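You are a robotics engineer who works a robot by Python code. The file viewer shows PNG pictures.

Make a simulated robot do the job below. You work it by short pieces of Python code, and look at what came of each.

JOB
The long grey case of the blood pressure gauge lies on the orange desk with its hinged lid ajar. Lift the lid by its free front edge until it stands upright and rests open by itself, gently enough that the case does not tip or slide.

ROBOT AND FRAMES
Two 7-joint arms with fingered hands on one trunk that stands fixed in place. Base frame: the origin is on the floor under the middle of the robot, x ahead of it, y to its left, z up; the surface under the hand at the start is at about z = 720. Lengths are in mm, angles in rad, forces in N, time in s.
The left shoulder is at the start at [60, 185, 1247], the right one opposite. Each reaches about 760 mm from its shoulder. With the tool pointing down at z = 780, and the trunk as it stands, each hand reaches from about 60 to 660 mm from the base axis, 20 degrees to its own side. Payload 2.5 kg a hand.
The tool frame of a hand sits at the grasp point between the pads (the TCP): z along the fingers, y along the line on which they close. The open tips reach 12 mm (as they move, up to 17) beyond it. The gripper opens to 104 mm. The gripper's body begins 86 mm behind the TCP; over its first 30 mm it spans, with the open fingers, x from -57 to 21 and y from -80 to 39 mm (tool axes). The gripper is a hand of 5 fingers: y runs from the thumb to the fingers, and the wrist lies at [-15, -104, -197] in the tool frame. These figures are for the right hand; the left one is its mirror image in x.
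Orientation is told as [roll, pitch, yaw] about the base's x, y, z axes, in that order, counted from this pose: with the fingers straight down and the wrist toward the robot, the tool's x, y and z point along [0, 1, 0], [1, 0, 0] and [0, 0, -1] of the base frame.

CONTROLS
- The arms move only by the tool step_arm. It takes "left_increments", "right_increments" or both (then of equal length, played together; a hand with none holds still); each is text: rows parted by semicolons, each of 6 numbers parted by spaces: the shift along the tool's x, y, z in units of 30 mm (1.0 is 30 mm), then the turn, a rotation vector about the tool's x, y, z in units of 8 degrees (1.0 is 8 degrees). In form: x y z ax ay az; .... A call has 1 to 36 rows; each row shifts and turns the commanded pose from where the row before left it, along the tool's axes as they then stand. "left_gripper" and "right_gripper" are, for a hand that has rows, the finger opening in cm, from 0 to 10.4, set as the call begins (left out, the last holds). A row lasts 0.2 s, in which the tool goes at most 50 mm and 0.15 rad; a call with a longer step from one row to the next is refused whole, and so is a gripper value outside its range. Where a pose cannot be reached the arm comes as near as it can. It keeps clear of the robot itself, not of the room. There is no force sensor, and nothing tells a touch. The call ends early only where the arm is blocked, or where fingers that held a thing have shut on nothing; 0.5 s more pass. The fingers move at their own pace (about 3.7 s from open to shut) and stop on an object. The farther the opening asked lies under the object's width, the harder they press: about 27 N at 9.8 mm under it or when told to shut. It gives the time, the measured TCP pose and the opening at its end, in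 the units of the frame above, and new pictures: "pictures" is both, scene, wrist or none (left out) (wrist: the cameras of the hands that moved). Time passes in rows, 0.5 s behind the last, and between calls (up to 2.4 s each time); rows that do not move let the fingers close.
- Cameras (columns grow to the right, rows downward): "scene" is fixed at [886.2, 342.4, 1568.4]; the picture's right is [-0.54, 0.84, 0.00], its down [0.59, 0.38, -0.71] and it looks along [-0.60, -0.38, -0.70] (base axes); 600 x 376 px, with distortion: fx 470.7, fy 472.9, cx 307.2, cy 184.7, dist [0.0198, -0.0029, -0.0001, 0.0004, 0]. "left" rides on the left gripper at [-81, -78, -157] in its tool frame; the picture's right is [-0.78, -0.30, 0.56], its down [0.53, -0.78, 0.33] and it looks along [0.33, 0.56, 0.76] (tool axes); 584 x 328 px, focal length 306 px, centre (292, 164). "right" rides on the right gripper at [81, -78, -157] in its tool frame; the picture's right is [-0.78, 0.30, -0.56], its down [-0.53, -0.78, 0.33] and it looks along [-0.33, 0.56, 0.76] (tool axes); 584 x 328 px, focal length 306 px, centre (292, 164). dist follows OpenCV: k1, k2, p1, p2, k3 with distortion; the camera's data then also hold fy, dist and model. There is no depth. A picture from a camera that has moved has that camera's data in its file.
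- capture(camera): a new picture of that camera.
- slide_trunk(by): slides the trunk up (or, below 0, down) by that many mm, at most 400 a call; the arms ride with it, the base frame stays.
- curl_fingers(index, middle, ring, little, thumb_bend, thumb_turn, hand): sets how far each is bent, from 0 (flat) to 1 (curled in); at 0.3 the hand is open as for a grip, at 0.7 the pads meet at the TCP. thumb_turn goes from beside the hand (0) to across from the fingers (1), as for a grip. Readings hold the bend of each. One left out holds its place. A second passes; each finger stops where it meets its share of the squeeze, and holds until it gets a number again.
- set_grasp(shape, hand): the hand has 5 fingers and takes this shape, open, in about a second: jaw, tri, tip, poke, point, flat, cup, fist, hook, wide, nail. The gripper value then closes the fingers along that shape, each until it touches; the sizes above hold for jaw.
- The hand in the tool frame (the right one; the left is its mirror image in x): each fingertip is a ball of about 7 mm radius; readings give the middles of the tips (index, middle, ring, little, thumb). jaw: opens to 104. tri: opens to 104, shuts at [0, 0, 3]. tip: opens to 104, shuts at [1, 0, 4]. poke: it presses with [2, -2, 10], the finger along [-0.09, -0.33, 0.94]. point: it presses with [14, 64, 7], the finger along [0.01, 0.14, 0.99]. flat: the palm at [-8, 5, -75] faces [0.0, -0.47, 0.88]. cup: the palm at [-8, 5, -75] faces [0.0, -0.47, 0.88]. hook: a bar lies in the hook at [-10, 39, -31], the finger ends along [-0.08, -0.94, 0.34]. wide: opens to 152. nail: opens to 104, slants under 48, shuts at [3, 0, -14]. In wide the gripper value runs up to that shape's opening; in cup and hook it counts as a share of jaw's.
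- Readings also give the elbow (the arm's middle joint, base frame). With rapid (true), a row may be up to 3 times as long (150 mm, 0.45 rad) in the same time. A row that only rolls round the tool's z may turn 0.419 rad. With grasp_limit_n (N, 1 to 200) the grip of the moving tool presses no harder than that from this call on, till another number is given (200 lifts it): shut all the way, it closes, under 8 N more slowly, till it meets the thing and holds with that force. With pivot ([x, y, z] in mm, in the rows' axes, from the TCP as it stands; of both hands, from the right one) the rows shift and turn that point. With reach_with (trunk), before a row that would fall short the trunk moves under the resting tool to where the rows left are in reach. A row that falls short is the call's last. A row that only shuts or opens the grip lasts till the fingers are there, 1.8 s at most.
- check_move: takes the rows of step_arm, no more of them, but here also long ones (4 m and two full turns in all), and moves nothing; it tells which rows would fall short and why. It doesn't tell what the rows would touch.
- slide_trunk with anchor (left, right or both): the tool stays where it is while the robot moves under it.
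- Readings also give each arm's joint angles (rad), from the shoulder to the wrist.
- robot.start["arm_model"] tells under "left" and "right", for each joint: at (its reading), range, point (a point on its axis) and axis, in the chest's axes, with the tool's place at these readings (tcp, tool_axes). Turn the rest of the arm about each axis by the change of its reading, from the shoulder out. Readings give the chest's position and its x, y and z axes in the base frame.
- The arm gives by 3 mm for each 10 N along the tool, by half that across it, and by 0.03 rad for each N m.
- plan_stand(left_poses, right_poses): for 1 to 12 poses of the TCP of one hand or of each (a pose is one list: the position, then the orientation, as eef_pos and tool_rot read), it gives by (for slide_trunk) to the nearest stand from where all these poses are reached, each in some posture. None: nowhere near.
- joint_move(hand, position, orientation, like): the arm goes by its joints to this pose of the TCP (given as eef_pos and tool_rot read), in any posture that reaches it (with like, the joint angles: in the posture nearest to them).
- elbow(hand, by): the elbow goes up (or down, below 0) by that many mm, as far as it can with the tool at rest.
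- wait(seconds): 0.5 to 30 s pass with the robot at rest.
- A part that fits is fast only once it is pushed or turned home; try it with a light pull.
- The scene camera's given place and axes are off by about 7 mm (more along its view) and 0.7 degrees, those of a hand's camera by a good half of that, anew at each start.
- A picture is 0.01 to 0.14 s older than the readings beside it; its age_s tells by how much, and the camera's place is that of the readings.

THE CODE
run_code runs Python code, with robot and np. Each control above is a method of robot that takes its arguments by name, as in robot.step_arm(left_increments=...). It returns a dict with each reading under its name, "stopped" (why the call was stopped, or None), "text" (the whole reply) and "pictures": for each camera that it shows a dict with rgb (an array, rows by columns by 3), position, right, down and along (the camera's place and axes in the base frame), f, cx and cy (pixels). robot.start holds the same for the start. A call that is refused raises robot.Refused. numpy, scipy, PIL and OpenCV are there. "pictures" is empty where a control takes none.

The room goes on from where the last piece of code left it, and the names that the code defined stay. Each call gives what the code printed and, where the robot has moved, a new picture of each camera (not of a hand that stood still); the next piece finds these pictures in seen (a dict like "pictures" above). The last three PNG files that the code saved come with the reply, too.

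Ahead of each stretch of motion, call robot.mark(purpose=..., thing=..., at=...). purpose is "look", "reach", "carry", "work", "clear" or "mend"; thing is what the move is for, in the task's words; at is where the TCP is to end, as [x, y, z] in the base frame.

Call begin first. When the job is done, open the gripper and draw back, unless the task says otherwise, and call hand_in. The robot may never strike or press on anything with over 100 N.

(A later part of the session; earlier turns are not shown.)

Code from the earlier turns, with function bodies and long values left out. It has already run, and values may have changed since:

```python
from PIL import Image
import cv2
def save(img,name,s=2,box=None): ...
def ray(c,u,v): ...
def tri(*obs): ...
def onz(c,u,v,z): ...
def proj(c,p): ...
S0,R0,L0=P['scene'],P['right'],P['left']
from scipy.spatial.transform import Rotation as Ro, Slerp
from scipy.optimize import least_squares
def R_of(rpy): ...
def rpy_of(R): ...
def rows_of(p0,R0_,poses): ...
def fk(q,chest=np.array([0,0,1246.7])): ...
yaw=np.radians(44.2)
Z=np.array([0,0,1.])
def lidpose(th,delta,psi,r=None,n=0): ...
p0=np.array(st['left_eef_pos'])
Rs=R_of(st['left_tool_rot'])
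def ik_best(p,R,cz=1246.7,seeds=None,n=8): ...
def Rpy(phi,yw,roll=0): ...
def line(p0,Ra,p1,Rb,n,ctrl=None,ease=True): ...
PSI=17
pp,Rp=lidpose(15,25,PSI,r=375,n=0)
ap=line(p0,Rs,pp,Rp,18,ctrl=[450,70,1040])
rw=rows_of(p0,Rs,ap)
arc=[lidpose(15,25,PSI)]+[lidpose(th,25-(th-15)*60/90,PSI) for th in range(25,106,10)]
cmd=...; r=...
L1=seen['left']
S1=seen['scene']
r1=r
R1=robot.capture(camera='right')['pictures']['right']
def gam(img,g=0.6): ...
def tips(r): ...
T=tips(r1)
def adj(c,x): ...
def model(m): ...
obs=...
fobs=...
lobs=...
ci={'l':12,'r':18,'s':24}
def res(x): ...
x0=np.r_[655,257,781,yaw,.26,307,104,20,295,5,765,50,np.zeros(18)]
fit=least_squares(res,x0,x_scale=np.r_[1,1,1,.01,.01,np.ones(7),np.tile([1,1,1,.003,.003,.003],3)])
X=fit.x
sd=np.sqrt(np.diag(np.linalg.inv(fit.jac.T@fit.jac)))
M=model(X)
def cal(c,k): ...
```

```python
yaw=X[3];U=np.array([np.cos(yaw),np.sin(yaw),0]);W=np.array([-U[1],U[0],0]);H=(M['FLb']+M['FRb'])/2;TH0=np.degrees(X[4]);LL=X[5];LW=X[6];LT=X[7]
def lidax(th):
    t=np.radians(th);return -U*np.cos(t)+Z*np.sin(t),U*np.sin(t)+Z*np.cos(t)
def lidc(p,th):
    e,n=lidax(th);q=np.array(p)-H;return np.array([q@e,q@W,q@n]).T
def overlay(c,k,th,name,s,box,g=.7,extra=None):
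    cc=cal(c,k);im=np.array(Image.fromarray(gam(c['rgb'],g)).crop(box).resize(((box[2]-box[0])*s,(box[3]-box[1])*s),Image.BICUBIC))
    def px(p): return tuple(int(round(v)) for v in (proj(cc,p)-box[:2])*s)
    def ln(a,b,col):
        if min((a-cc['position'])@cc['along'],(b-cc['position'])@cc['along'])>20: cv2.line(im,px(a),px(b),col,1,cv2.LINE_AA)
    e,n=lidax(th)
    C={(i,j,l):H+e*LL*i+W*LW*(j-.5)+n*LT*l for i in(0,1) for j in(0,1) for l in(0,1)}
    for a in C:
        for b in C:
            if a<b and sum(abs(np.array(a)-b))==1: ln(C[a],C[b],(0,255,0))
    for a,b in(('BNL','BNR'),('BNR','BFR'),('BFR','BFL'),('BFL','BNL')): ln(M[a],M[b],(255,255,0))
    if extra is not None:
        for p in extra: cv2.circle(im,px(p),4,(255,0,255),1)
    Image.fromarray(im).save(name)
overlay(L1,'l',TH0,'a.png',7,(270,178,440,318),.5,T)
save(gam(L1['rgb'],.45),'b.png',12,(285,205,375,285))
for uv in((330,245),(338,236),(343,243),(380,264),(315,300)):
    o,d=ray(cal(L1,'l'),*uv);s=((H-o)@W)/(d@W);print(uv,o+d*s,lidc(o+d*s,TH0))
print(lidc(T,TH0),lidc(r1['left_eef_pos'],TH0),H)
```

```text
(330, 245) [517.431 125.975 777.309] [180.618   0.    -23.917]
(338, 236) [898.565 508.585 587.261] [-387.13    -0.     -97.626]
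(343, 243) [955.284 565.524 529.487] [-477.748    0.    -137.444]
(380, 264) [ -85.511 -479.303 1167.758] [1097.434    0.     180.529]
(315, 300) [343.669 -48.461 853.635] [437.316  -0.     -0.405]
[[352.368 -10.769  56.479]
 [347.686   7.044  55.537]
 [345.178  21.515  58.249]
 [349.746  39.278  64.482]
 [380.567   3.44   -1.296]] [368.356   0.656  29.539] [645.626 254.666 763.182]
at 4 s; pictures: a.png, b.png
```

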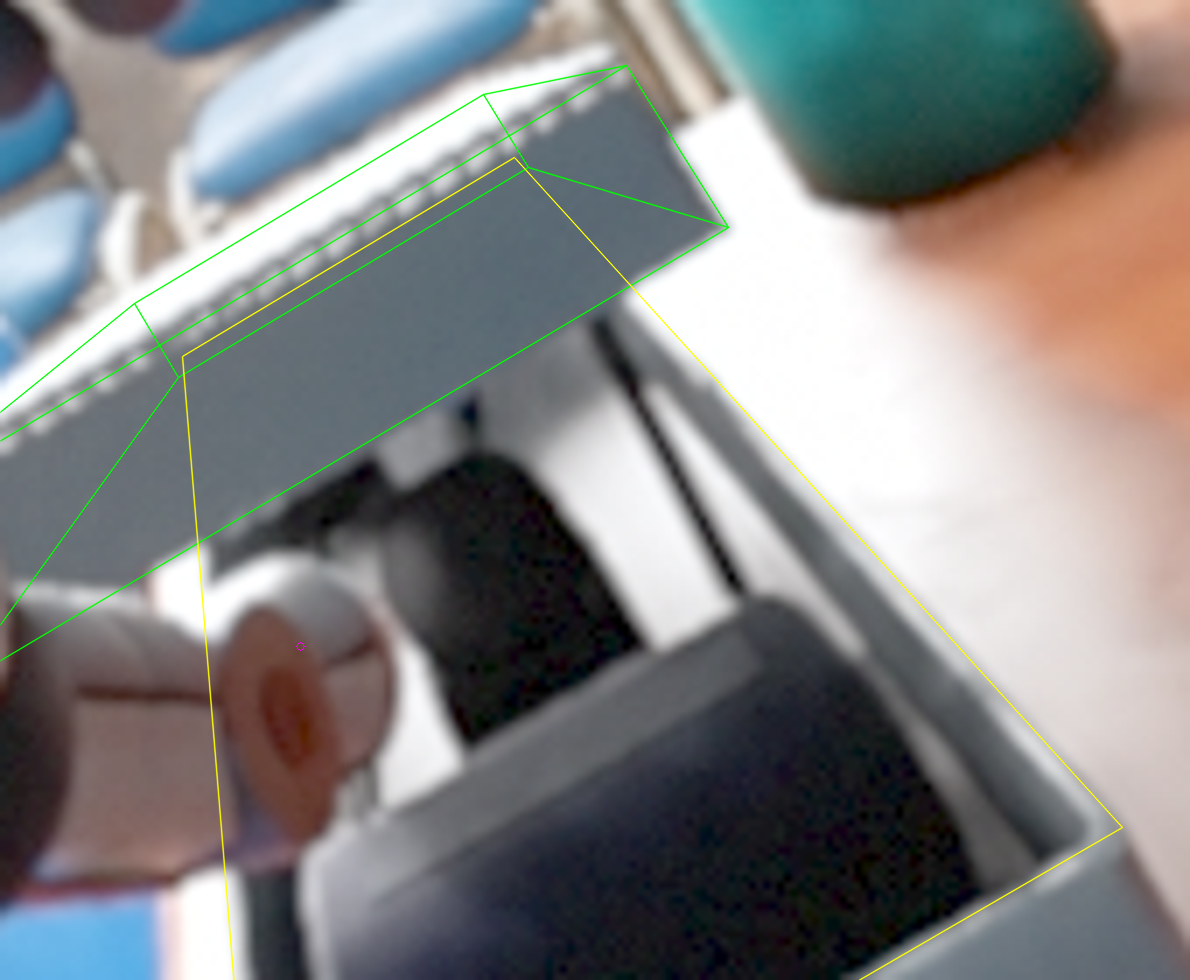

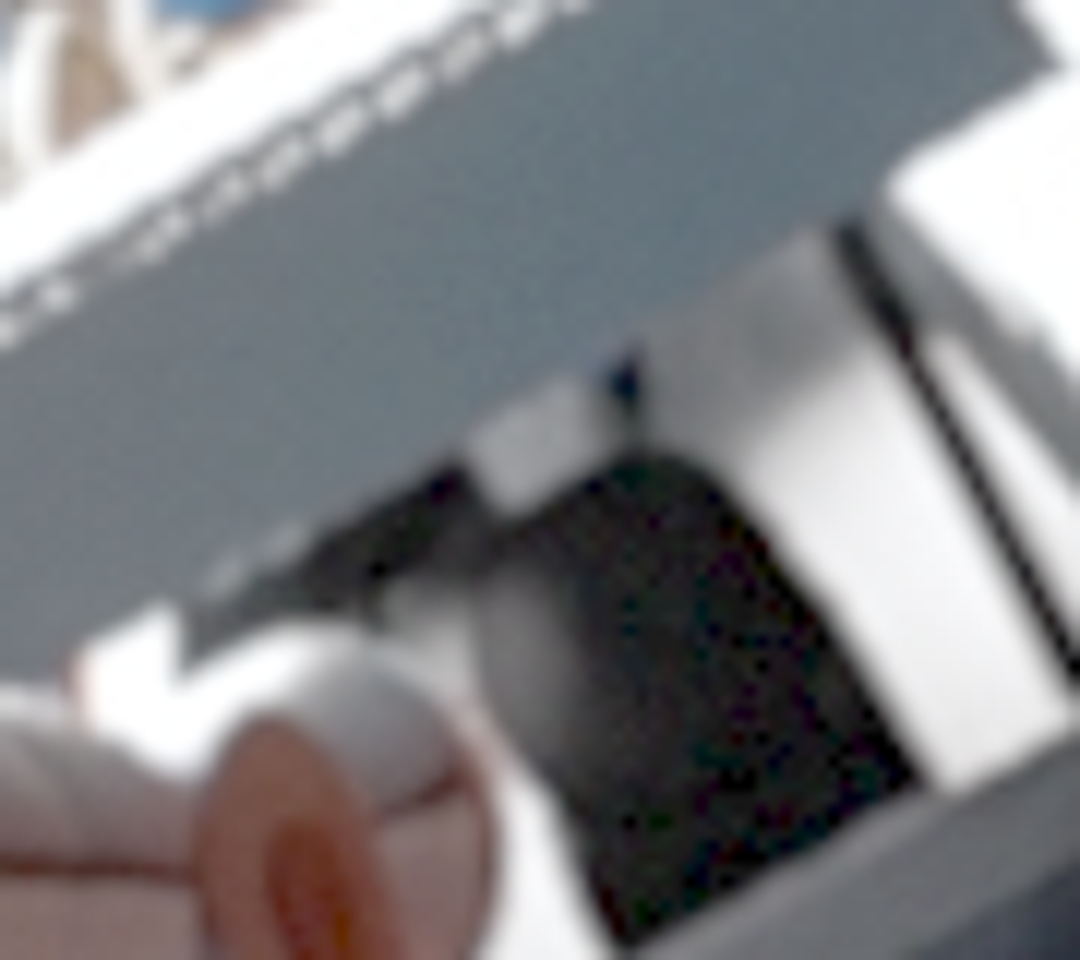

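```python
for uv in((380,264),(345,280)):
    o,d=ray(cal(L1,'l'),*uv)
    for uu in(-300,-280,-260):
        s=(uu-(o-H)@U)/(d@U);print(uu,(o+d*s).round(),end=' ')
    print()
def lp(th,r,n,w=0):
    e,nn=lidax(th);return H+e*r+nn*n+W*w
def Rl(th,delta,psi=None): return lidpose(th,delta,PSI if psi is None else psi)[1]
pg=lp(TH0,277,14,-3);Rg=Rl(TH0,25)
mv=line(cmd[0],cmd[1],pg,Rg,8,ctrl=lp(TH0,335,12,-2))
rw=rows_of(*cmd,mv)
dl=lambda th: np.interp(th,[12,35,85,100,110],[25,20,0,-13,-30])
arc=[(lp(th,279,14,-3),Rl(th,dl(th))) for th in range(16,111,4)]
c=robot.check_move(left_increments=rows_of(*cmd,mv+arc));print(c['text'])
c=robot.check_move(left_increments=rw);print(c['text'])
if 'fall short' not in c['text']:
    robot.mark(purpose='reach',thing='free front edge of the lid',at=[float(x) for x in pg])
    r=robot.step_arm(left_increments=rw,left_gripper=4.5);print(r['text']);cmd=(pg,Rg)
    print(lidc(tips(r),TH0),lidc(r['left_eef_pos'],TH0))
```

```text
-300 [458.  18. 787.] -280 [473.  32. 776.] -260 [488.  45. 766.] 
-300 [436.  40. 790.] -280 [449.  55. 780.] -260 [462.  71. 770.] 
left hand would fall short: row 32 (row 32: the arm is stretched; short by 4.0 mm and 0.017 rad; the last pose is in reach with the trunk moved by -50.0 mm; with reach_with the robot looks for a place from which the rows are in reach)
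left fingertips at the last pose, as now bent (base frame): [[743.0, 344.0, 1027.0], [731.0, 354.0, 1022.0], [718.0, 365.0, 1022.0], [704.0, 376.0, 1029.0], [700.0, 296.0, 1018.0]]
every row is in reach
left fingertips at the last pose, as now bent (base frame): [[480.0, 69.0, 859.0], [472.0, 84.0, 858.0], [462.0, 97.0, 860.0], [447.0, 106.0, 867.0], [444.0, 53.0, 807.0]]
clock: 6.0
left_eef_pos: [458.7, 62.5, 835.7]
left_tool_rot: [-0.096, -0.928, 0.568]
left_gripper_width: 44.7
left_shape: jaw
left_bend: [0.53, 0.53, 0.52, 0.52, 0.52, 1.0]
left_fingertips: [[-5.9, 30.6, 4.2], [10.6, 29.3, 4.4], [27.4, 29.5, 0.1], [42.1, 33.4, -11.3], [-0.5, -30.3, 2.9]]
left_joint angles: [0.326, 0.042, -1.297, 1.07, -1.196, -1.618, 2.054]
left_elbow: [152.2, 180.7, 989.2]
right_eef_pos: [452.8, -55.5, 1255.5]
right_tool_rot: [0.0, 0.001, 0.0]
right_gripper_width: 103.6
right_shape: jaw
right_bend: [0.3, 0.3, 0.3, 0.3, 0.3, 0.97]
right_fingertips: [[6.1, 58.1, 2.5], [-10.7, 58.3, 4.3], [-28.3, 58.5, -0.7], [-43.0, 56.3, -19.1], [-0.4, -59.8, 1.8]]
right_joint angles: [1.773, 0.431, -1.028, 1.738, 1.204, -1.953, 1.126]
right_elbow: [304.0, -279.1, 1306.0]
left joints allow a turn about the tool's z of: [4.363, -0.175]
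trunk travel left (down, up): [-642.0, 298.0]
chest position: [-0.3, 0.5, 1247.0]
chest axes: [[1.0, 0.0, 0.0], [0.0, 1.0, 0.0], [0.0, 0.0, 1.0]]
[[262.98  -13.933  41.108]
 [258.434   1.938  39.919]
 [257.079  19.102  42.007]
 [260.981  35.672  50.459]
 [287.227  -0.487 -13.398]] [277.282  -3.187  15.247]
at 6 s; pictures: scene, left
```

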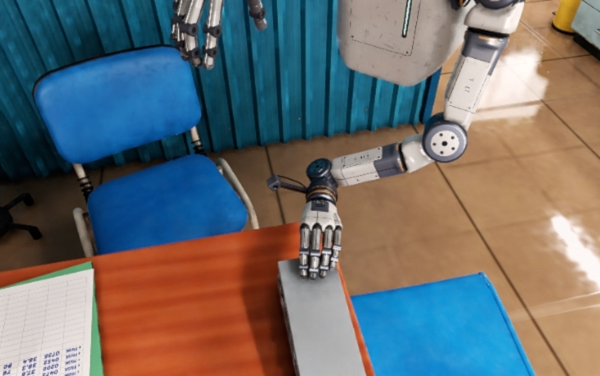

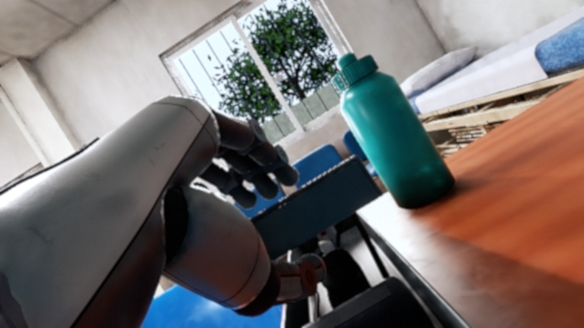

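```python
L2=seen['left'];S2=seen['scene'];r2=r
R2=robot.capture(camera='right')['pictures']['right']
overlay(L2,'l',TH0,'a.png',5,(200,128,420,328),.5,tips(r))
overlay(R2,'r',TH0,'b.png',4,(0,68,200,328),.9,tips(r))
```

```text
at 6 s; pictures: a.png, b.png
```

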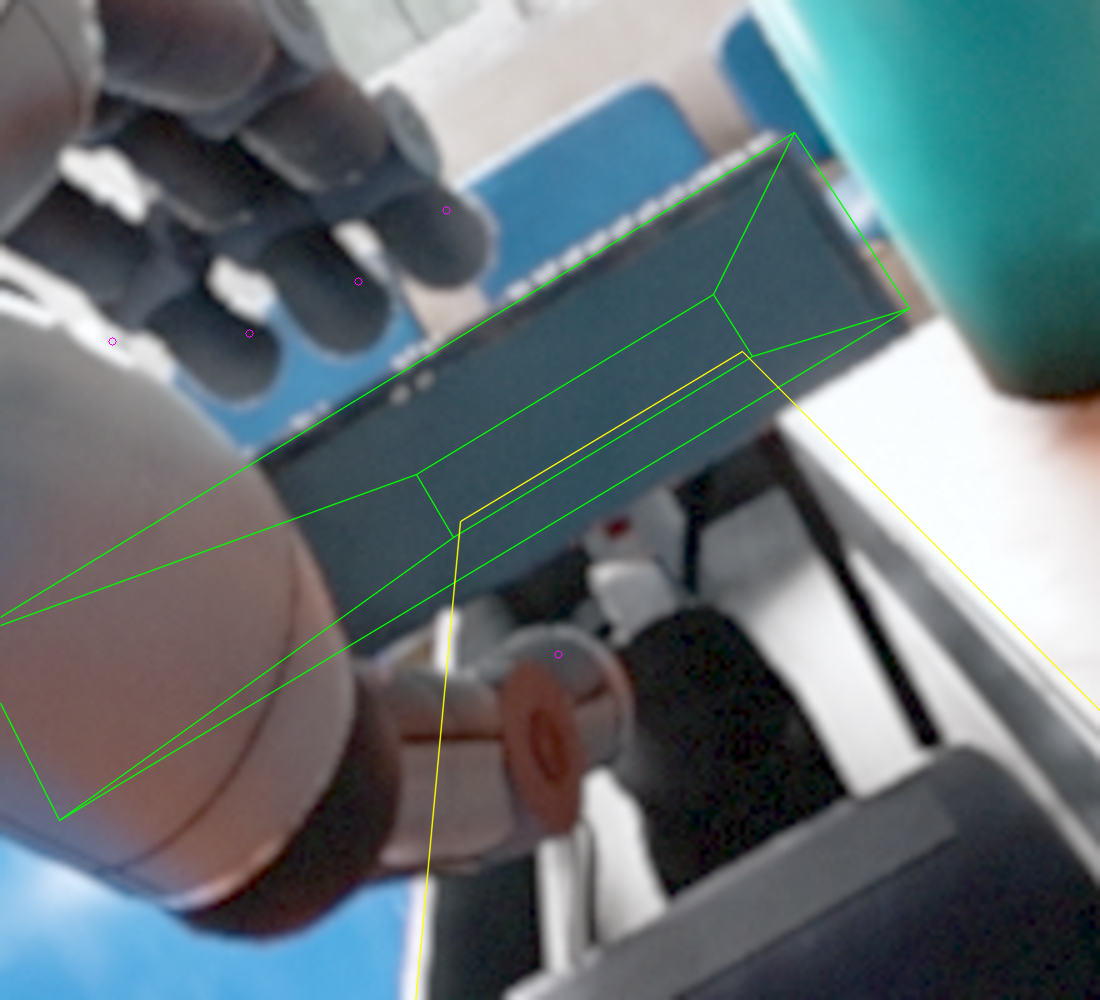

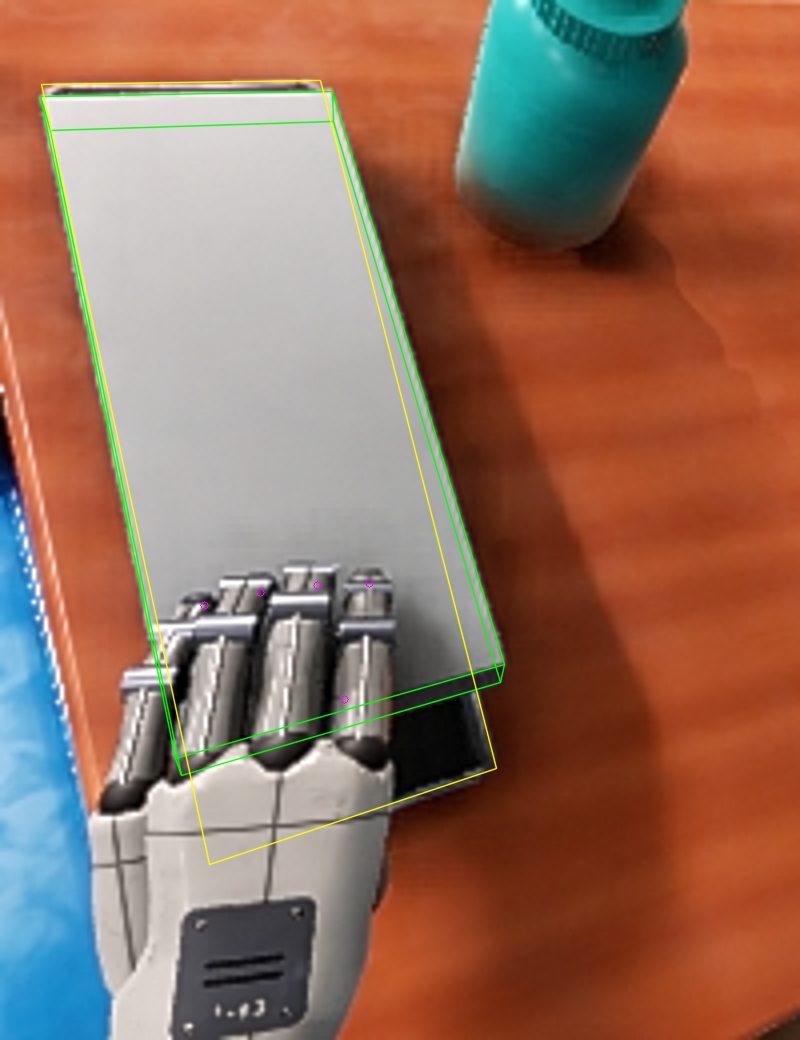

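```python
TT=np.array([-0.5,-26,3])
def arcpose(th,rt=None,dn=0):
    R=Rl(th,dl(th));rt=np.interp(th,[12,50,85],[285.5,285,280]) if rt is None else rt
    return lp(th,rt,-10+dn,0)-R@TT,R
print(arcpose(TH0)[0],cmd[0])
ths=[12.1,12.5,13.2,14.4,16,18,20.5]+list(np.arange(23.5,57,3))+[59,61,62]
mv=[arcpose(t) for t in ths];rw=rows_of(*cmd,mv)
c=robot.check_move(left_increments=rw);print(c['text'])
if 'fall short' not in c['text']:
    robot.mark(purpose='work',thing='lid of the blood pressure gauge case',at=[float(x) for x in mv[-1][0]])
    r=robot.step_arm(left_increments=rw,left_gripper=3.6);print(r['text']);cmd=mv[-1]
    print(lidc(tips(r),62))
    R3=robot.capture(camera='right')['pictures']['right'];L3=robot.capture(camera='left')['pictures']['left'];S3=robot.capture(camera='scene')['pictures']['scene'];r3=r
    overlay(L3,'l',62,'a.png',4,(200,108,480,328),.6,tips(r))
    overlay(R3,'r',62,'b.png',4,(0,48,240,328),.9,tips(r))
    overlay(S3,'s',62,'c.png',4,(240,176,480,376),.9,tips(r))
```

```text
[457.642  63.206 835.328] [458.579  62.644 834.421]
every row is in reach
left fingertips at the last pose, as now bent (base frame): [[588.0, 185.0, 1028.0], [578.0, 198.0, 1024.0], [568.0, 211.0, 1023.0], [556.0, 224.0, 1031.0], [543.0, 152.0, 1008.0]]
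clock: 10.8
left_eef_pos: [563.0, 170.3, 1021.0]
left_tool_rot: [-0.275, -0.334, 0.734]
left_gripper_width: 36.0
left_shape: jaw
left_bend: [0.56, 0.57, 0.56, 0.56, 0.56, 1.0]
left_fingertips: [[-6.7, 24.0, 4.4], [11.1, 25.3, 4.2], [27.8, 26.2, 0.1], [42.3, 28.1, -12.0], [0.1, -26.1, 2.5]]
left_joint angles: [0.627, 0.365, -0.625, 1.824, -0.222, -1.602, 1.292]
left_elbow: [219.6, 272.4, 1049.7]
right_eef_pos: [452.8, -55.6, 1255.5]
right_tool_rot: [0.0, 0.001, 0.0]
right_gripper_width: 103.6
right_shape: jaw
right_bend: [0.3, 0.3, 0.3, 0.3, 0.3, 0.97]
right_fingertips: [[6.1, 58.1, 2.5], [-10.7, 58.3, 4.3], [-28.3, 58.5, -0.7], [-43.0, 56.3, -19.1], [-0.4, -59.8, 1.8]]
right_joint angles: [1.772, 0.431, -1.028, 1.74, 1.204, -1.953, 1.126]
right_elbow: [304.0, -279.1, 1306.0]
left joints allow a turn about the tool's z of: [4.189, -2.443]
trunk travel left (down, up): [-642.0, 298.0]
chest position: [-0.3, 0.4, 1247.2]
chest axes: [[1.0, 0.0, 0.0], [0.0, 1.0, 0.0001], [0.0, -0.0001, 1.0]]
[[277.199  -9.885  39.729]
 [271.985   7.129  41.104]
 [270.835  24.235  42.71 ]
 [277.726  41.49   46.587]
 [284.693  -0.312  -9.384]]
at 11 s; pictures: scene, left, a.png, b.png, c.png
```

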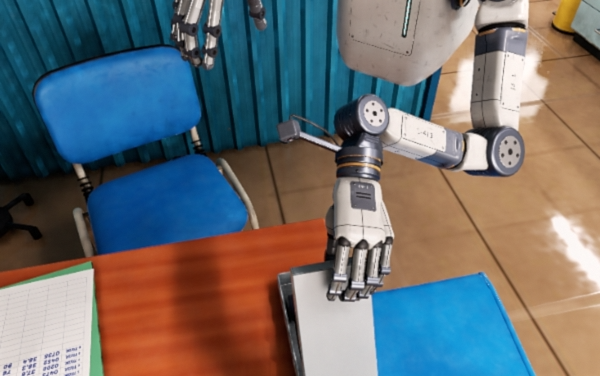

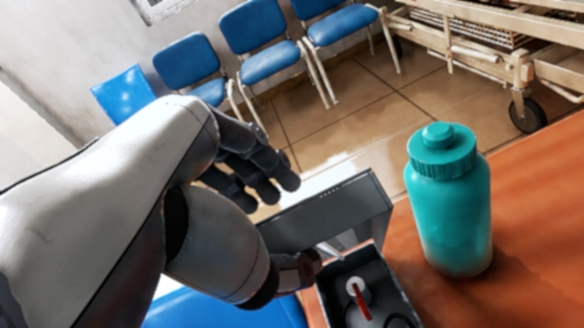

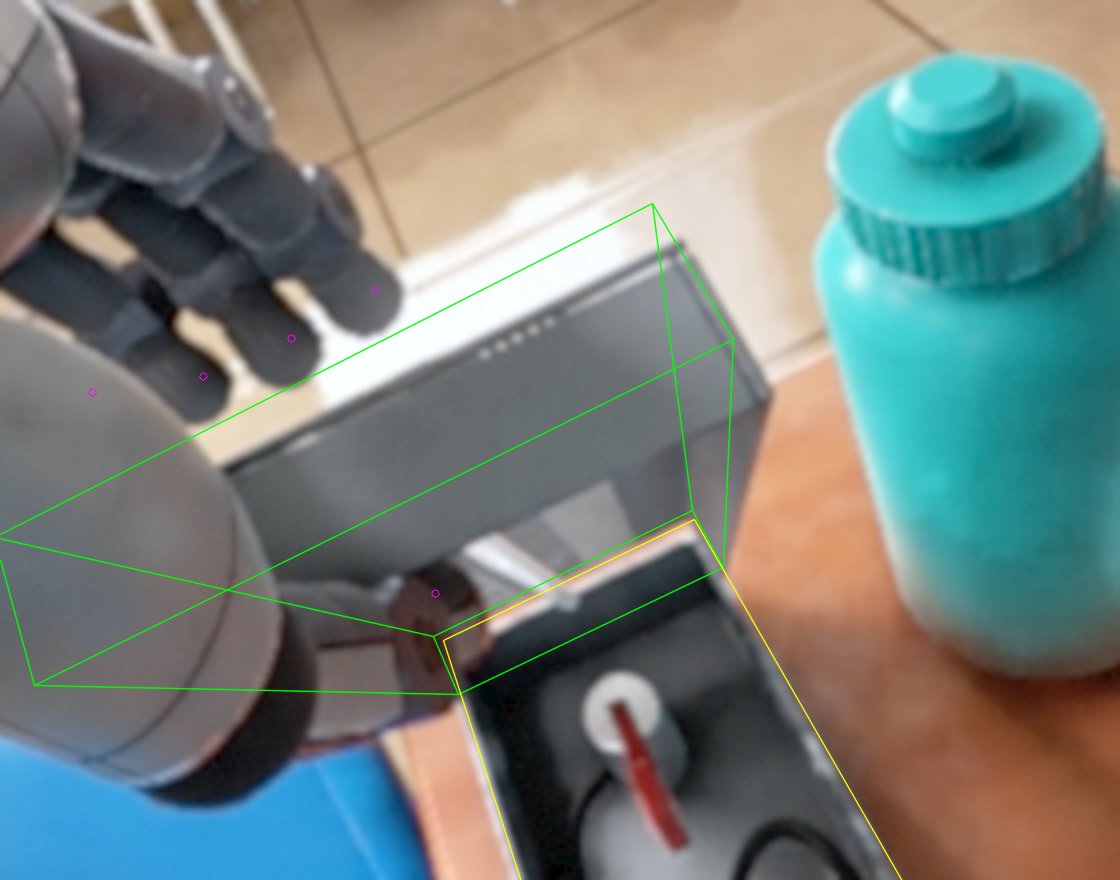

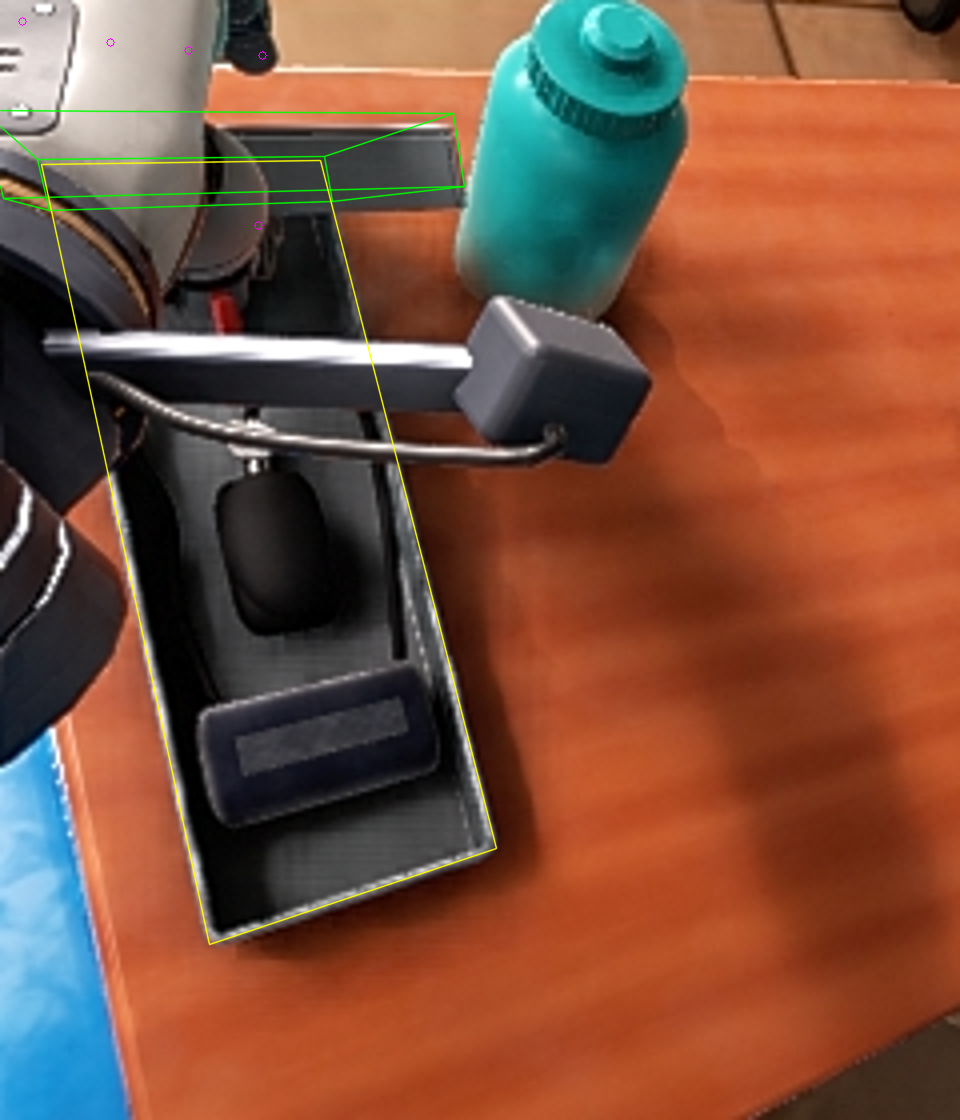

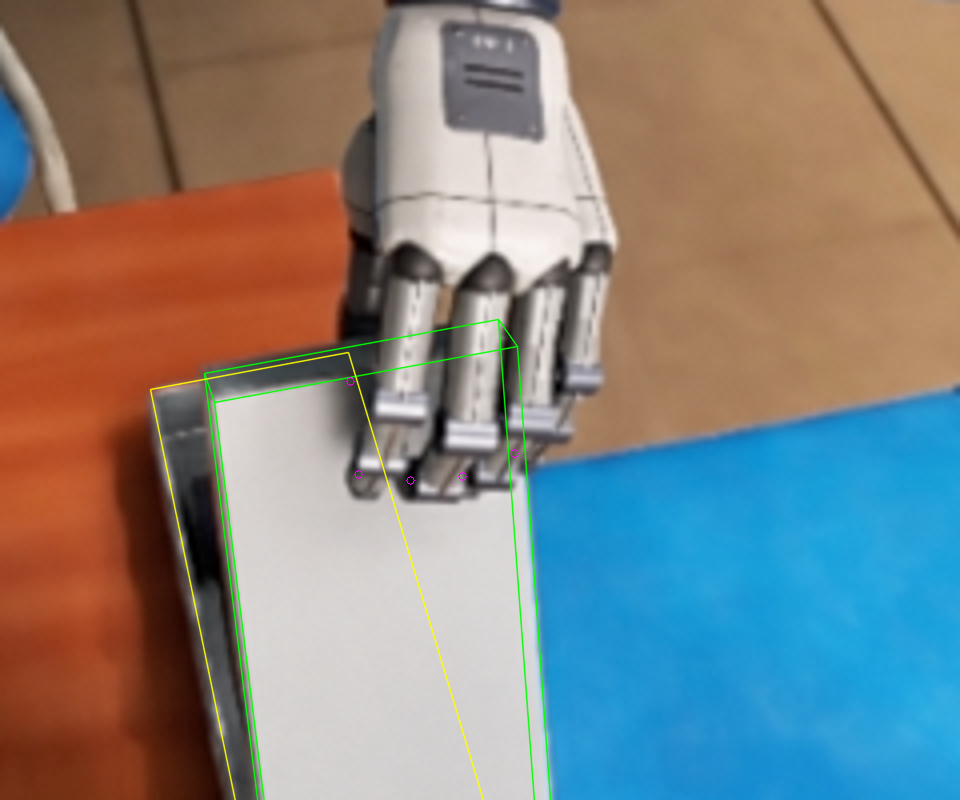

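```python
a,e1=tri((cal(L3,'l'),370,167.5),(cal(R3,'r'),113.2,79),(cal(S3,'s'),293.5,276.7))
b,e2=tri((cal(L3,'l'),393.5,206),(cal(R3,'r'),115.8,99.5))
print(a,e1,b,e2)
for th in(62,60.5):print(lidc(a,th),lidc(b,th))
def onw(c,u,v,w):
    o,d=ray(c,u,v);s=(w-(o-H)@W)/(d@W);return o+d*s
def uz(p): return np.array([(p-H)@U,(p-H)@W,p[2]-H[2]])
print(uz(a),uz(M['NR']))
print([uz(onw(cal(L3,'l'),u,v,-LW/2)) for u,v in((370,167.5),(393.5,206),(381.7,248),(372.5,239.3))])
save(gam(L3['rgb'],.6),'a.png',9,(300,158,420,288))
```

```text
[ 594.521  128.467 1036.698] [1.5, 1.2, 0.8] [ 585.916  116.581 1014.307] [0.8, 0.8]
[300.407 -52.857  17.62 ] [287.442 -55.15   -5.689]
[299.843 -52.857  25.478] [287.492 -55.15    1.837]
[-125.475  -52.857  273.516] [-291.88   -52.543   84.264]
[array([-132.705,  -52.543,  278.873]), array([-153.758,  -52.543,  268.901]), array([-21.639, -52.543,  36.283]), array([ 58.776, -52.543, -54.293])]
at 11 s; pictures: a.png
```

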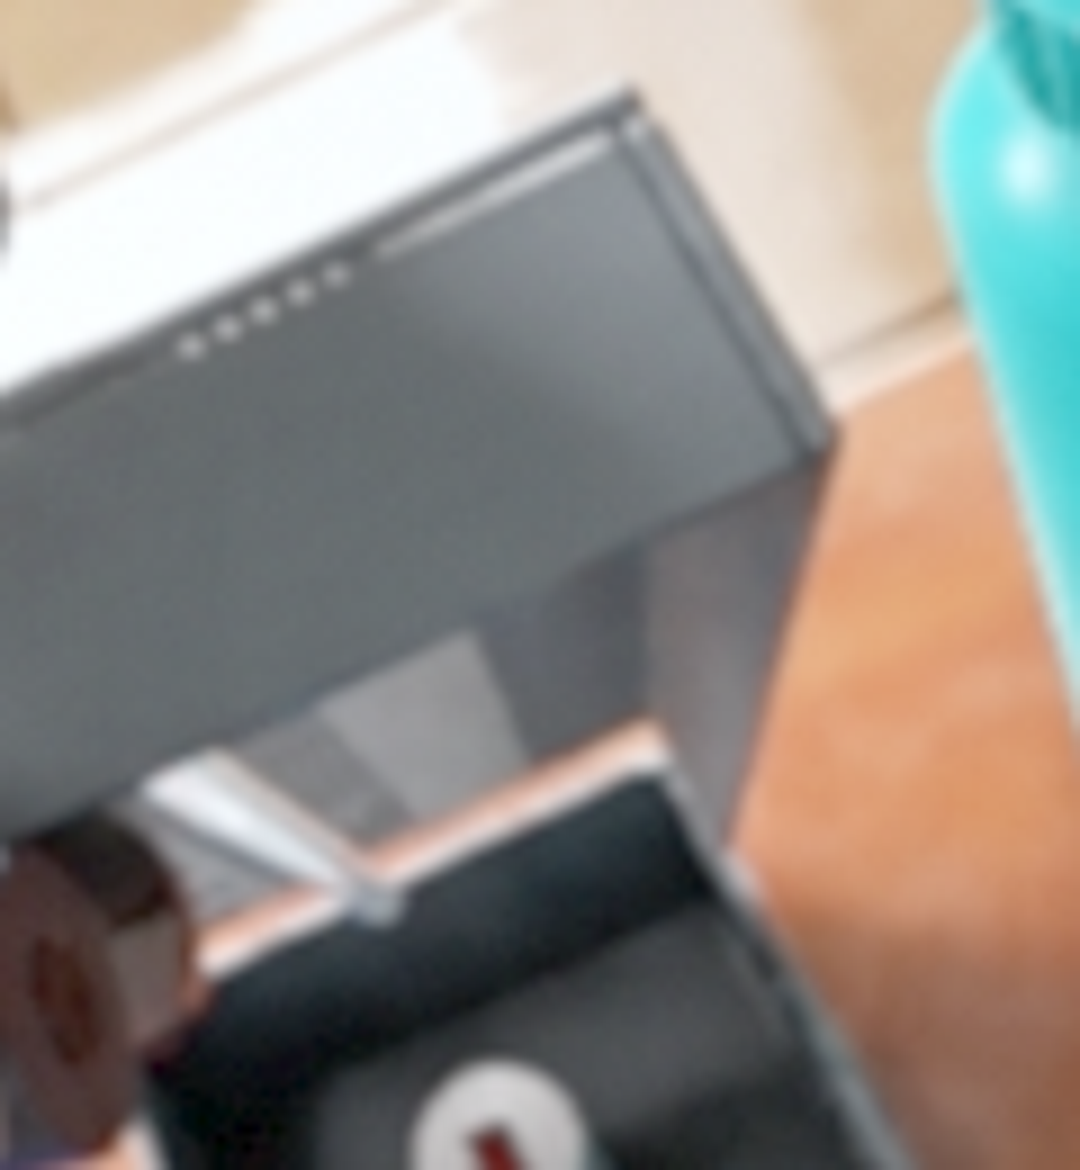

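```python
def arcpose(th):
    R=Rl(th,dl(th));rt=np.interp(th,[62,85],[283.3,279])
    tt=np.array([-0.5,np.interp(th,[62,70],[-26,-22]),3])
    return lp(th,rt,-10,0)-R@tt,R
ths=[62.7,64.2,66.5,69.2,72,74.8,77.5,80,82,83.8,85.3,86.6,87.7,88.5,89]
mv=[arcpose(t) for t in ths];rw=rows_of(*cmd,mv)
c=robot.check_move(left_increments=rw);print(c['text'])
def look(th):
    global Rn,Ln,Sn
    Rn=robot.capture(camera='right')['pictures']['right'];Ln=robot.capture(camera='left')['pictures']['left'];Sn=robot.capture(camera='scene')['pictures']['scene']
    overlay(Ln,'l',th,'a.png',4,(200,108,480,328),.6,tips(r))
    overlay(Rn,'r',th,'b.png',3,(0,0,260,328),.9,tips(r))
    overlay(Sn,'s',th,'c.png',4,(240,176,480,376),.9,tips(r))
if 'fall short' not in c['text']:
    robot.mark(purpose='work',thing='lid of the blood pressure gauge case',at=[float(x) for x in mv[-1][0]])
    r=robot.step_arm(left_increments=rw,left_gripper=2.8);print(r['text']);cmd=mv[-1]
    print(lidc(tips(r),89));look(89)
```

```text
every row is in reach
left fingertips at the last pose, as now bent (base frame): [[672.0, 273.0, 1047.0], [660.0, 285.0, 1042.0], [649.0, 297.0, 1041.0], [638.0, 311.0, 1048.0], [632.0, 241.0, 1042.0]]
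clock: 14.0
left_eef_pos: [650.6, 258.7, 1047.8]
left_tool_rot: [-0.299, -0.072, 0.8]
left_gripper_width: 26.9
left_shape: jaw
left_bend: [0.59, 0.59, 0.59, 0.6, 0.59, 1.0]
left_fingertips: [[-6.3, 22.1, 3.5], [11.0, 21.1, 4.0], [26.9, 21.2, -0.2], [42.9, 23.0, -11.7], [-0.5, -22.2, 3.0]]
left_joint angles: [0.977, 0.365, -0.407, 1.215, 0.136, -1.426, 1.058]
left_elbow: [282.1, 273.2, 1120.3]
right_eef_pos: [452.6, -55.6, 1255.5]
right_tool_rot: [0.0, 0.001, 0.0]
right_gripper_width: 103.6
right_shape: jaw
right_bend: [0.3, 0.3, 0.3, 0.3, 0.3, 0.97]
right_fingertips: [[6.1, 58.1, 2.5], [-10.7, 58.3, 4.3], [-28.3, 58.5, -0.7], [-43.0, 56.3, -19.1], [-0.4, -59.8, 1.8]]
right_joint angles: [1.773, 0.431, -1.028, 1.738, 1.206, -1.953, 1.126]
right_elbow: [303.3, -283.0, 1306.9]
left joints allow a turn about the tool's z of: [1.571, -0.698]
trunk travel left (down, up): [-642.0, 298.0]
chest position: [-0.4, 0.4, 1246.5]
chest axes: [[1.0, 0.0, 0.0002], [0.0, 1.0, 0.0001], [-0.0002, -0.0001, 1.0]]
[[284.18   -7.447  33.571]
 [278.564   8.929  32.669]
 [277.904  25.361  32.597]
 [284.274  44.054  33.815]
 [280.538  -2.317 -10.665]]
at 14 s; pictures: scene, left, a.png, b.png, c.png
```

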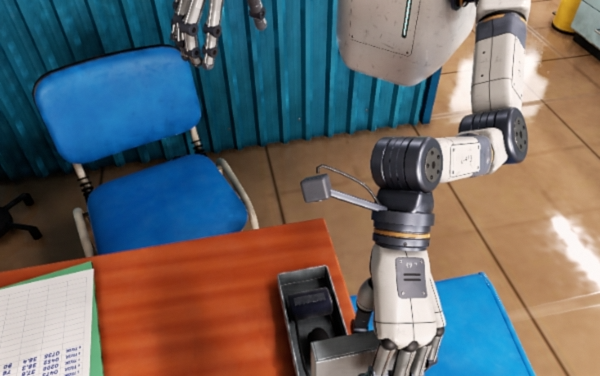

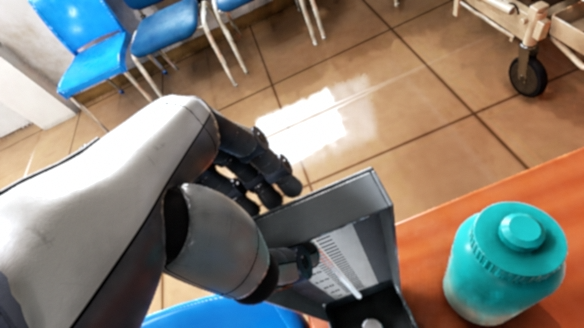

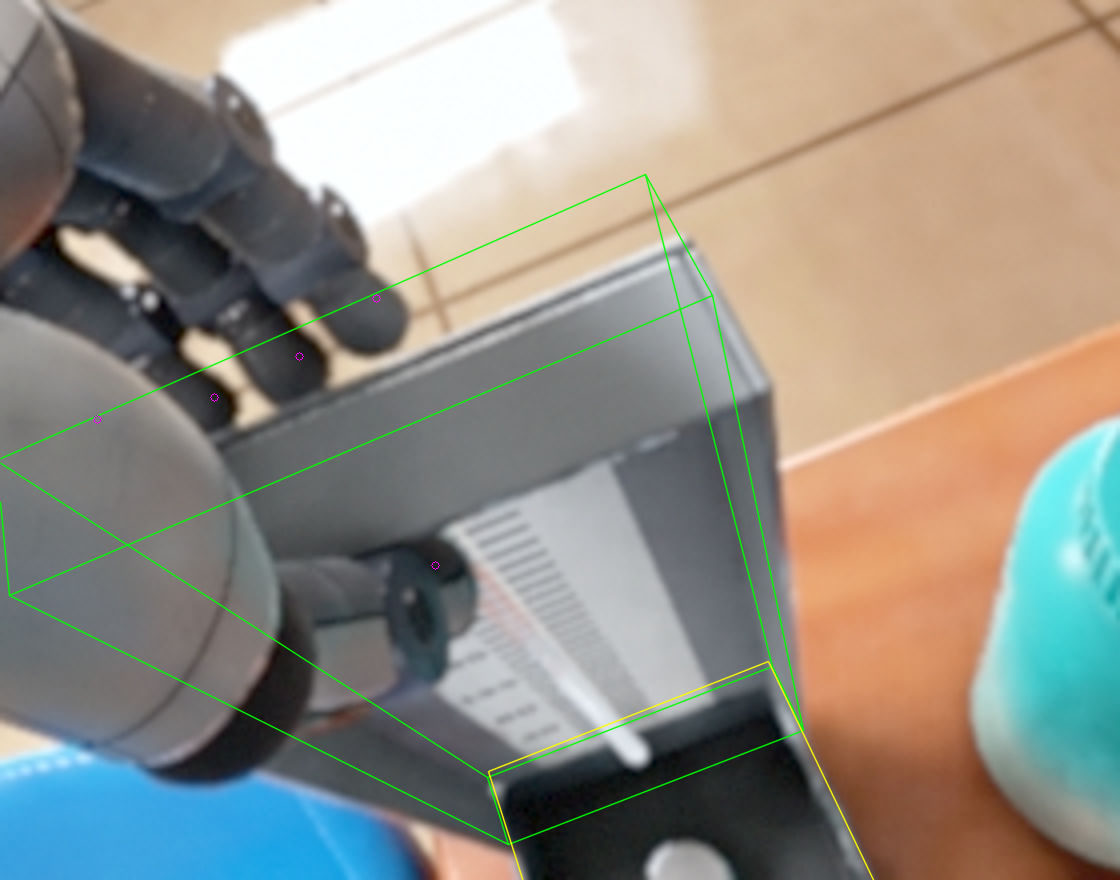

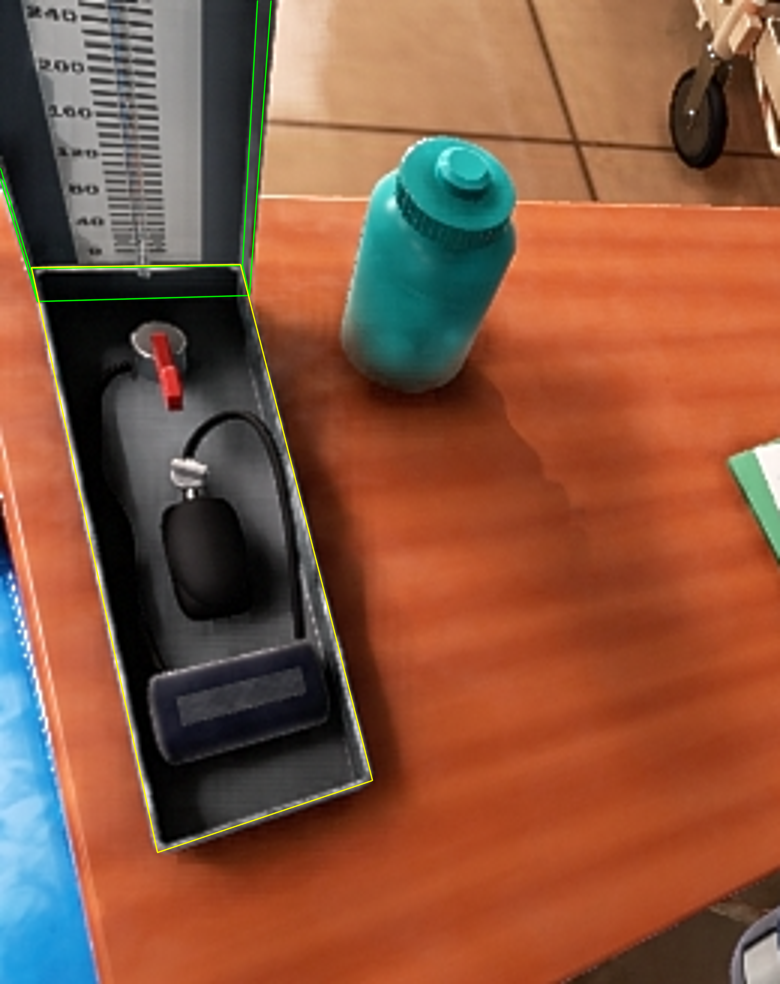

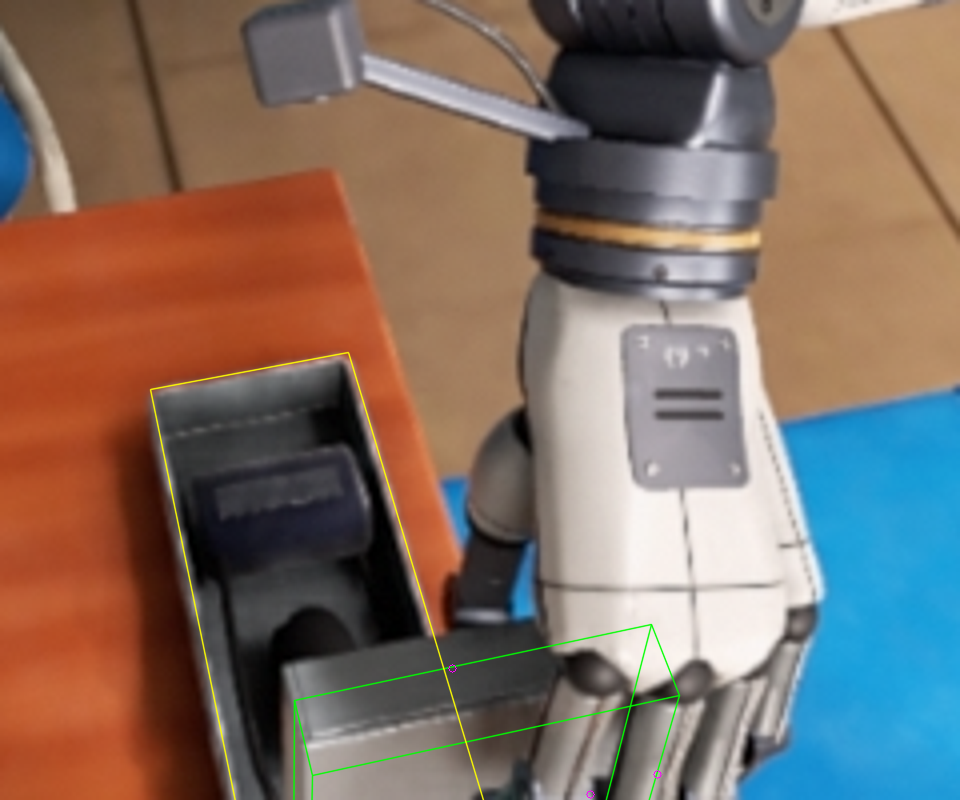

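```python
L4,R4,S4,r4=Ln,Rn,Sn,r
def rotM(x,th):
    Mx=model(x);y=x[3];u=np.array([np.cos(y),np.sin(y),0]);w=np.array([-u[1],u[0],0])
    h=x[:3]+u*x[30]+Z*x[31];Rr=Ro.from_rotvec(w*(th-x[4])).as_matrix()
    return {k:(v if k[0]=='B' else h+Rr@(v-h)) for k,v in Mx.items()}
mobs=[(4,L2,'l','NR',358.5,154.3),(4,L2,'l','NRb',382.5,193.5),
(32,L3,'l','NR',370,167.5),(32,L3,'l','NRb',393.5,206),(32,R3,'r','NR',113.2,79),(32,R3,'r','NRb',115.8,99.5),(32,S3,'s','NR',293.5,276.7),
(33,L4,'l','NR',373,167.5),(33,L4,'l','NRb',393.2,205),(33,S4,'s','NR',316.5,362.2),(33,S4,'s','NRb',310.5,342),(32,L3,'l','BFR',373,239)]
def res2(x):
    o=list(res(x))
    for i,c,k,nm,u,v in mobs: o+=list((proj(adj(c,x[ci[k]:ci[k]+6]),rotM(x,x[i])[nm])-[u,v])/(1.5 if k=='l' else .8))
    return np.array(o)
f2=least_squares(res2,np.r_[X,-4,-21,1.05,1.51],x_scale='jac');X2=f2.x;sd=np.sqrt(np.diag(np.linalg.inv(f2.jac.T@f2.jac)))
print(X2[:12],X2[30:32],sd[30:32],np.degrees(X2[[4,32,33]]),np.degrees(sd[[4,32,33]]));print(f2.fun[-24:].round(1))
for k,v in rotM(X2,X2[33]).items():print(k,uz(v))
save(gam(R4['rgb'],.6),'a.png',8,(0,28,120,148))
save(gam(L4['rgb'],.6),'b.png',8,(300,228,430,328))
```

```text
[649.072 256.484 783.862   0.784   0.215 302.41  104.779  23.193 330.967  19.172 761.22   51.836] [ -2.765 -24.887] [5.738 7.032] [12.307 60.638 86.079] [0.713 1.324 1.853]
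[ 0.1 -0.4  0.5 -1.5 -0.2  0.4 -1.1 -0.4 -0.   1.   0.5 -0.4 -0.4 -0.2 -0.1  0.5 -0.4 -0.3 -0.8 -0.9  0.9  0.8  0.7 -0.4]
FL [25.82  51.149  0.094]
NL [  5.139  51.226 301.796]
NLb [-18.     51.313 300.21 ]
FLb [ 2.681 51.236 -1.492]
BNL [-327.05    51.92    -1.962]
BFL [23.087 50.605 -1.962]
FR [ 25.427 -53.63    0.094]
NR [  4.745 -53.552 301.796]
NRb [-18.394 -53.465 300.21 ]
FRb [  2.288 -53.543  -1.492]
BNR [-327.439  -51.751   -1.962]
BFR [ 22.698 -53.066  -1.962]
at 14 s; pictures: a.png, b.png
```

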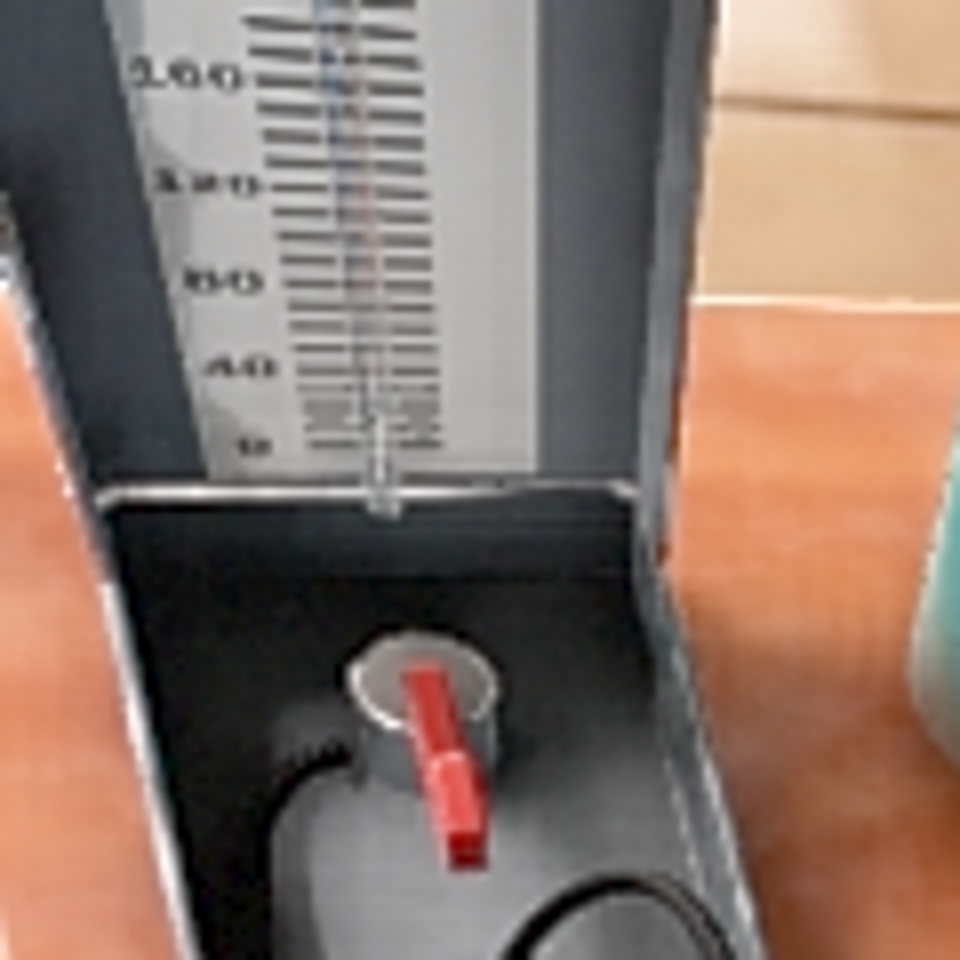

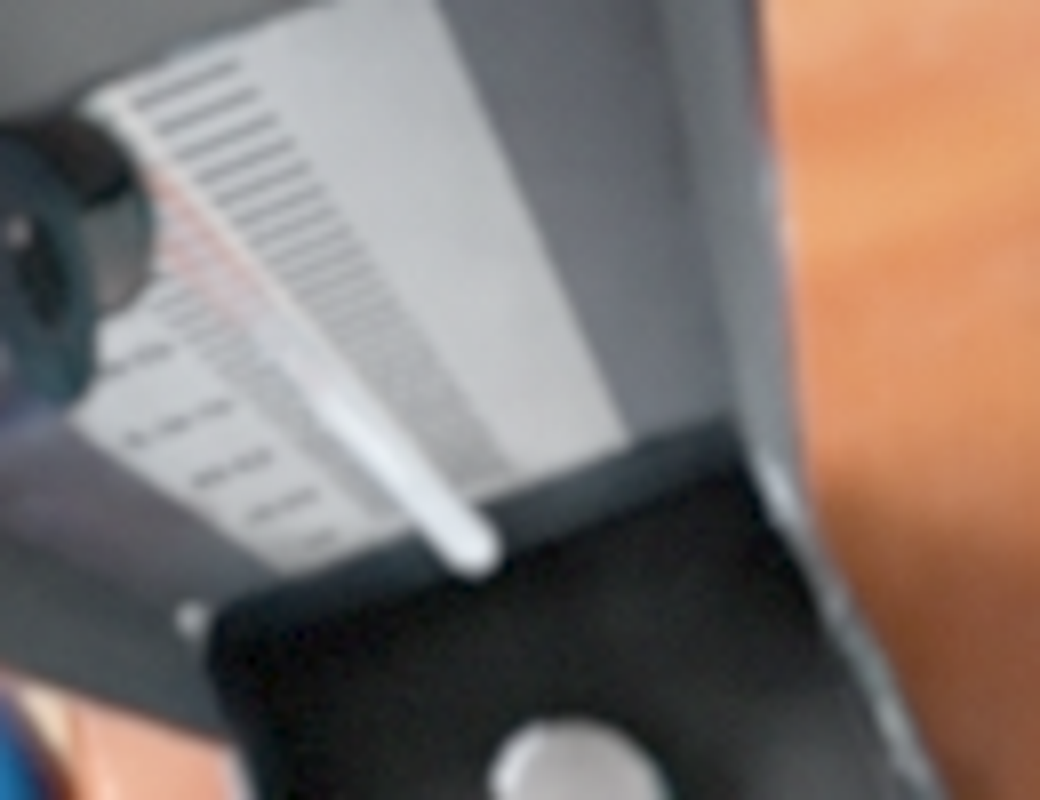

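```python
from scipy.ndimage import map_coordinates, gaussian_filter
def edge(c,a,b,hw=3):
    im=np.asarray(c['rgb'],float)**0.6;a=np.array(a,float);b=np.array(b,float);d=(b-a)/np.linalg.norm(b-a);n=np.array([-d[1],d[0]]);pts=[]
    ts=np.arange(-hw,hw+.01,.1)
    for s in np.linspace(0,1,40):
        q=(a+(b-a)*s)[None]+ts[:,None]*n-.5
        pr=np.stack([map_coordinates(im[...,k],[q[:,1],q[:,0]],order=1,mode='nearest') for k in range(3)],1)
        g=np.linalg.norm(gaussian_filter(np.gradient(pr,axis=0),(6,0)),axis=1);pts.append(q[g.argmax()]+.5)
    pts=np.array(pts,np.float32);vx,vy,x,y=cv2.fitLine(pts,cv2.DIST_HUBER,0.5,.01,.01).ravel()
    return np.array([x,y]),np.array([vx,vy]),np.median(abs((pts-[x,y])@[-vy,vx]))
def lidangle(c,k,segs):
    cc=adj(c,X2[ci[k]:ci[k]+6]);Ns=[]
    for a,b in segs:
        p,d,e=edge(c,a,b);N=np.cross(ray(cc,*(p-20*d))[1],ray(cc,*(p+20*d))[1]);N/=np.linalg.norm(N);Ns.append(N)
        v=np.cross(N,W);v*=np.sign(v[2]);print(a,b,'err',round(float(e),2),'angle',round(np.degrees(np.arctan2(v[2],-v@U)),2),'sens',round(abs(N@U),2))
    v=np.linalg.svd(np.array(Ns))[2][-1];v*=np.sign(v[2]);print('vp',np.degrees(np.arctan2(v[2],-v@U)),np.degrees(v@W))
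lidangle(L4,'l',[((394.5,218),(400.5,286)),((272,303),(326,320)),((355,229),(377.5,281)),((312,282),(334,298.5))])
```

```text
(394.5, 218) (400.5, 286) err 0.08 angle 86.55 sens 0.37
(272, 303) (326, 320) err 0.09 angle 87.1 sens 0.82
(355, 229) (377.5, 281) err 0.04 angle 64.04 sens 0.0
(312, 282) (334, 298.5) err 0.07 angle 87.25 sens 0.61
vp 87.00846218474108 -0.14923679650109803
at 14 s; pictures: none, as the robot has not moved
```

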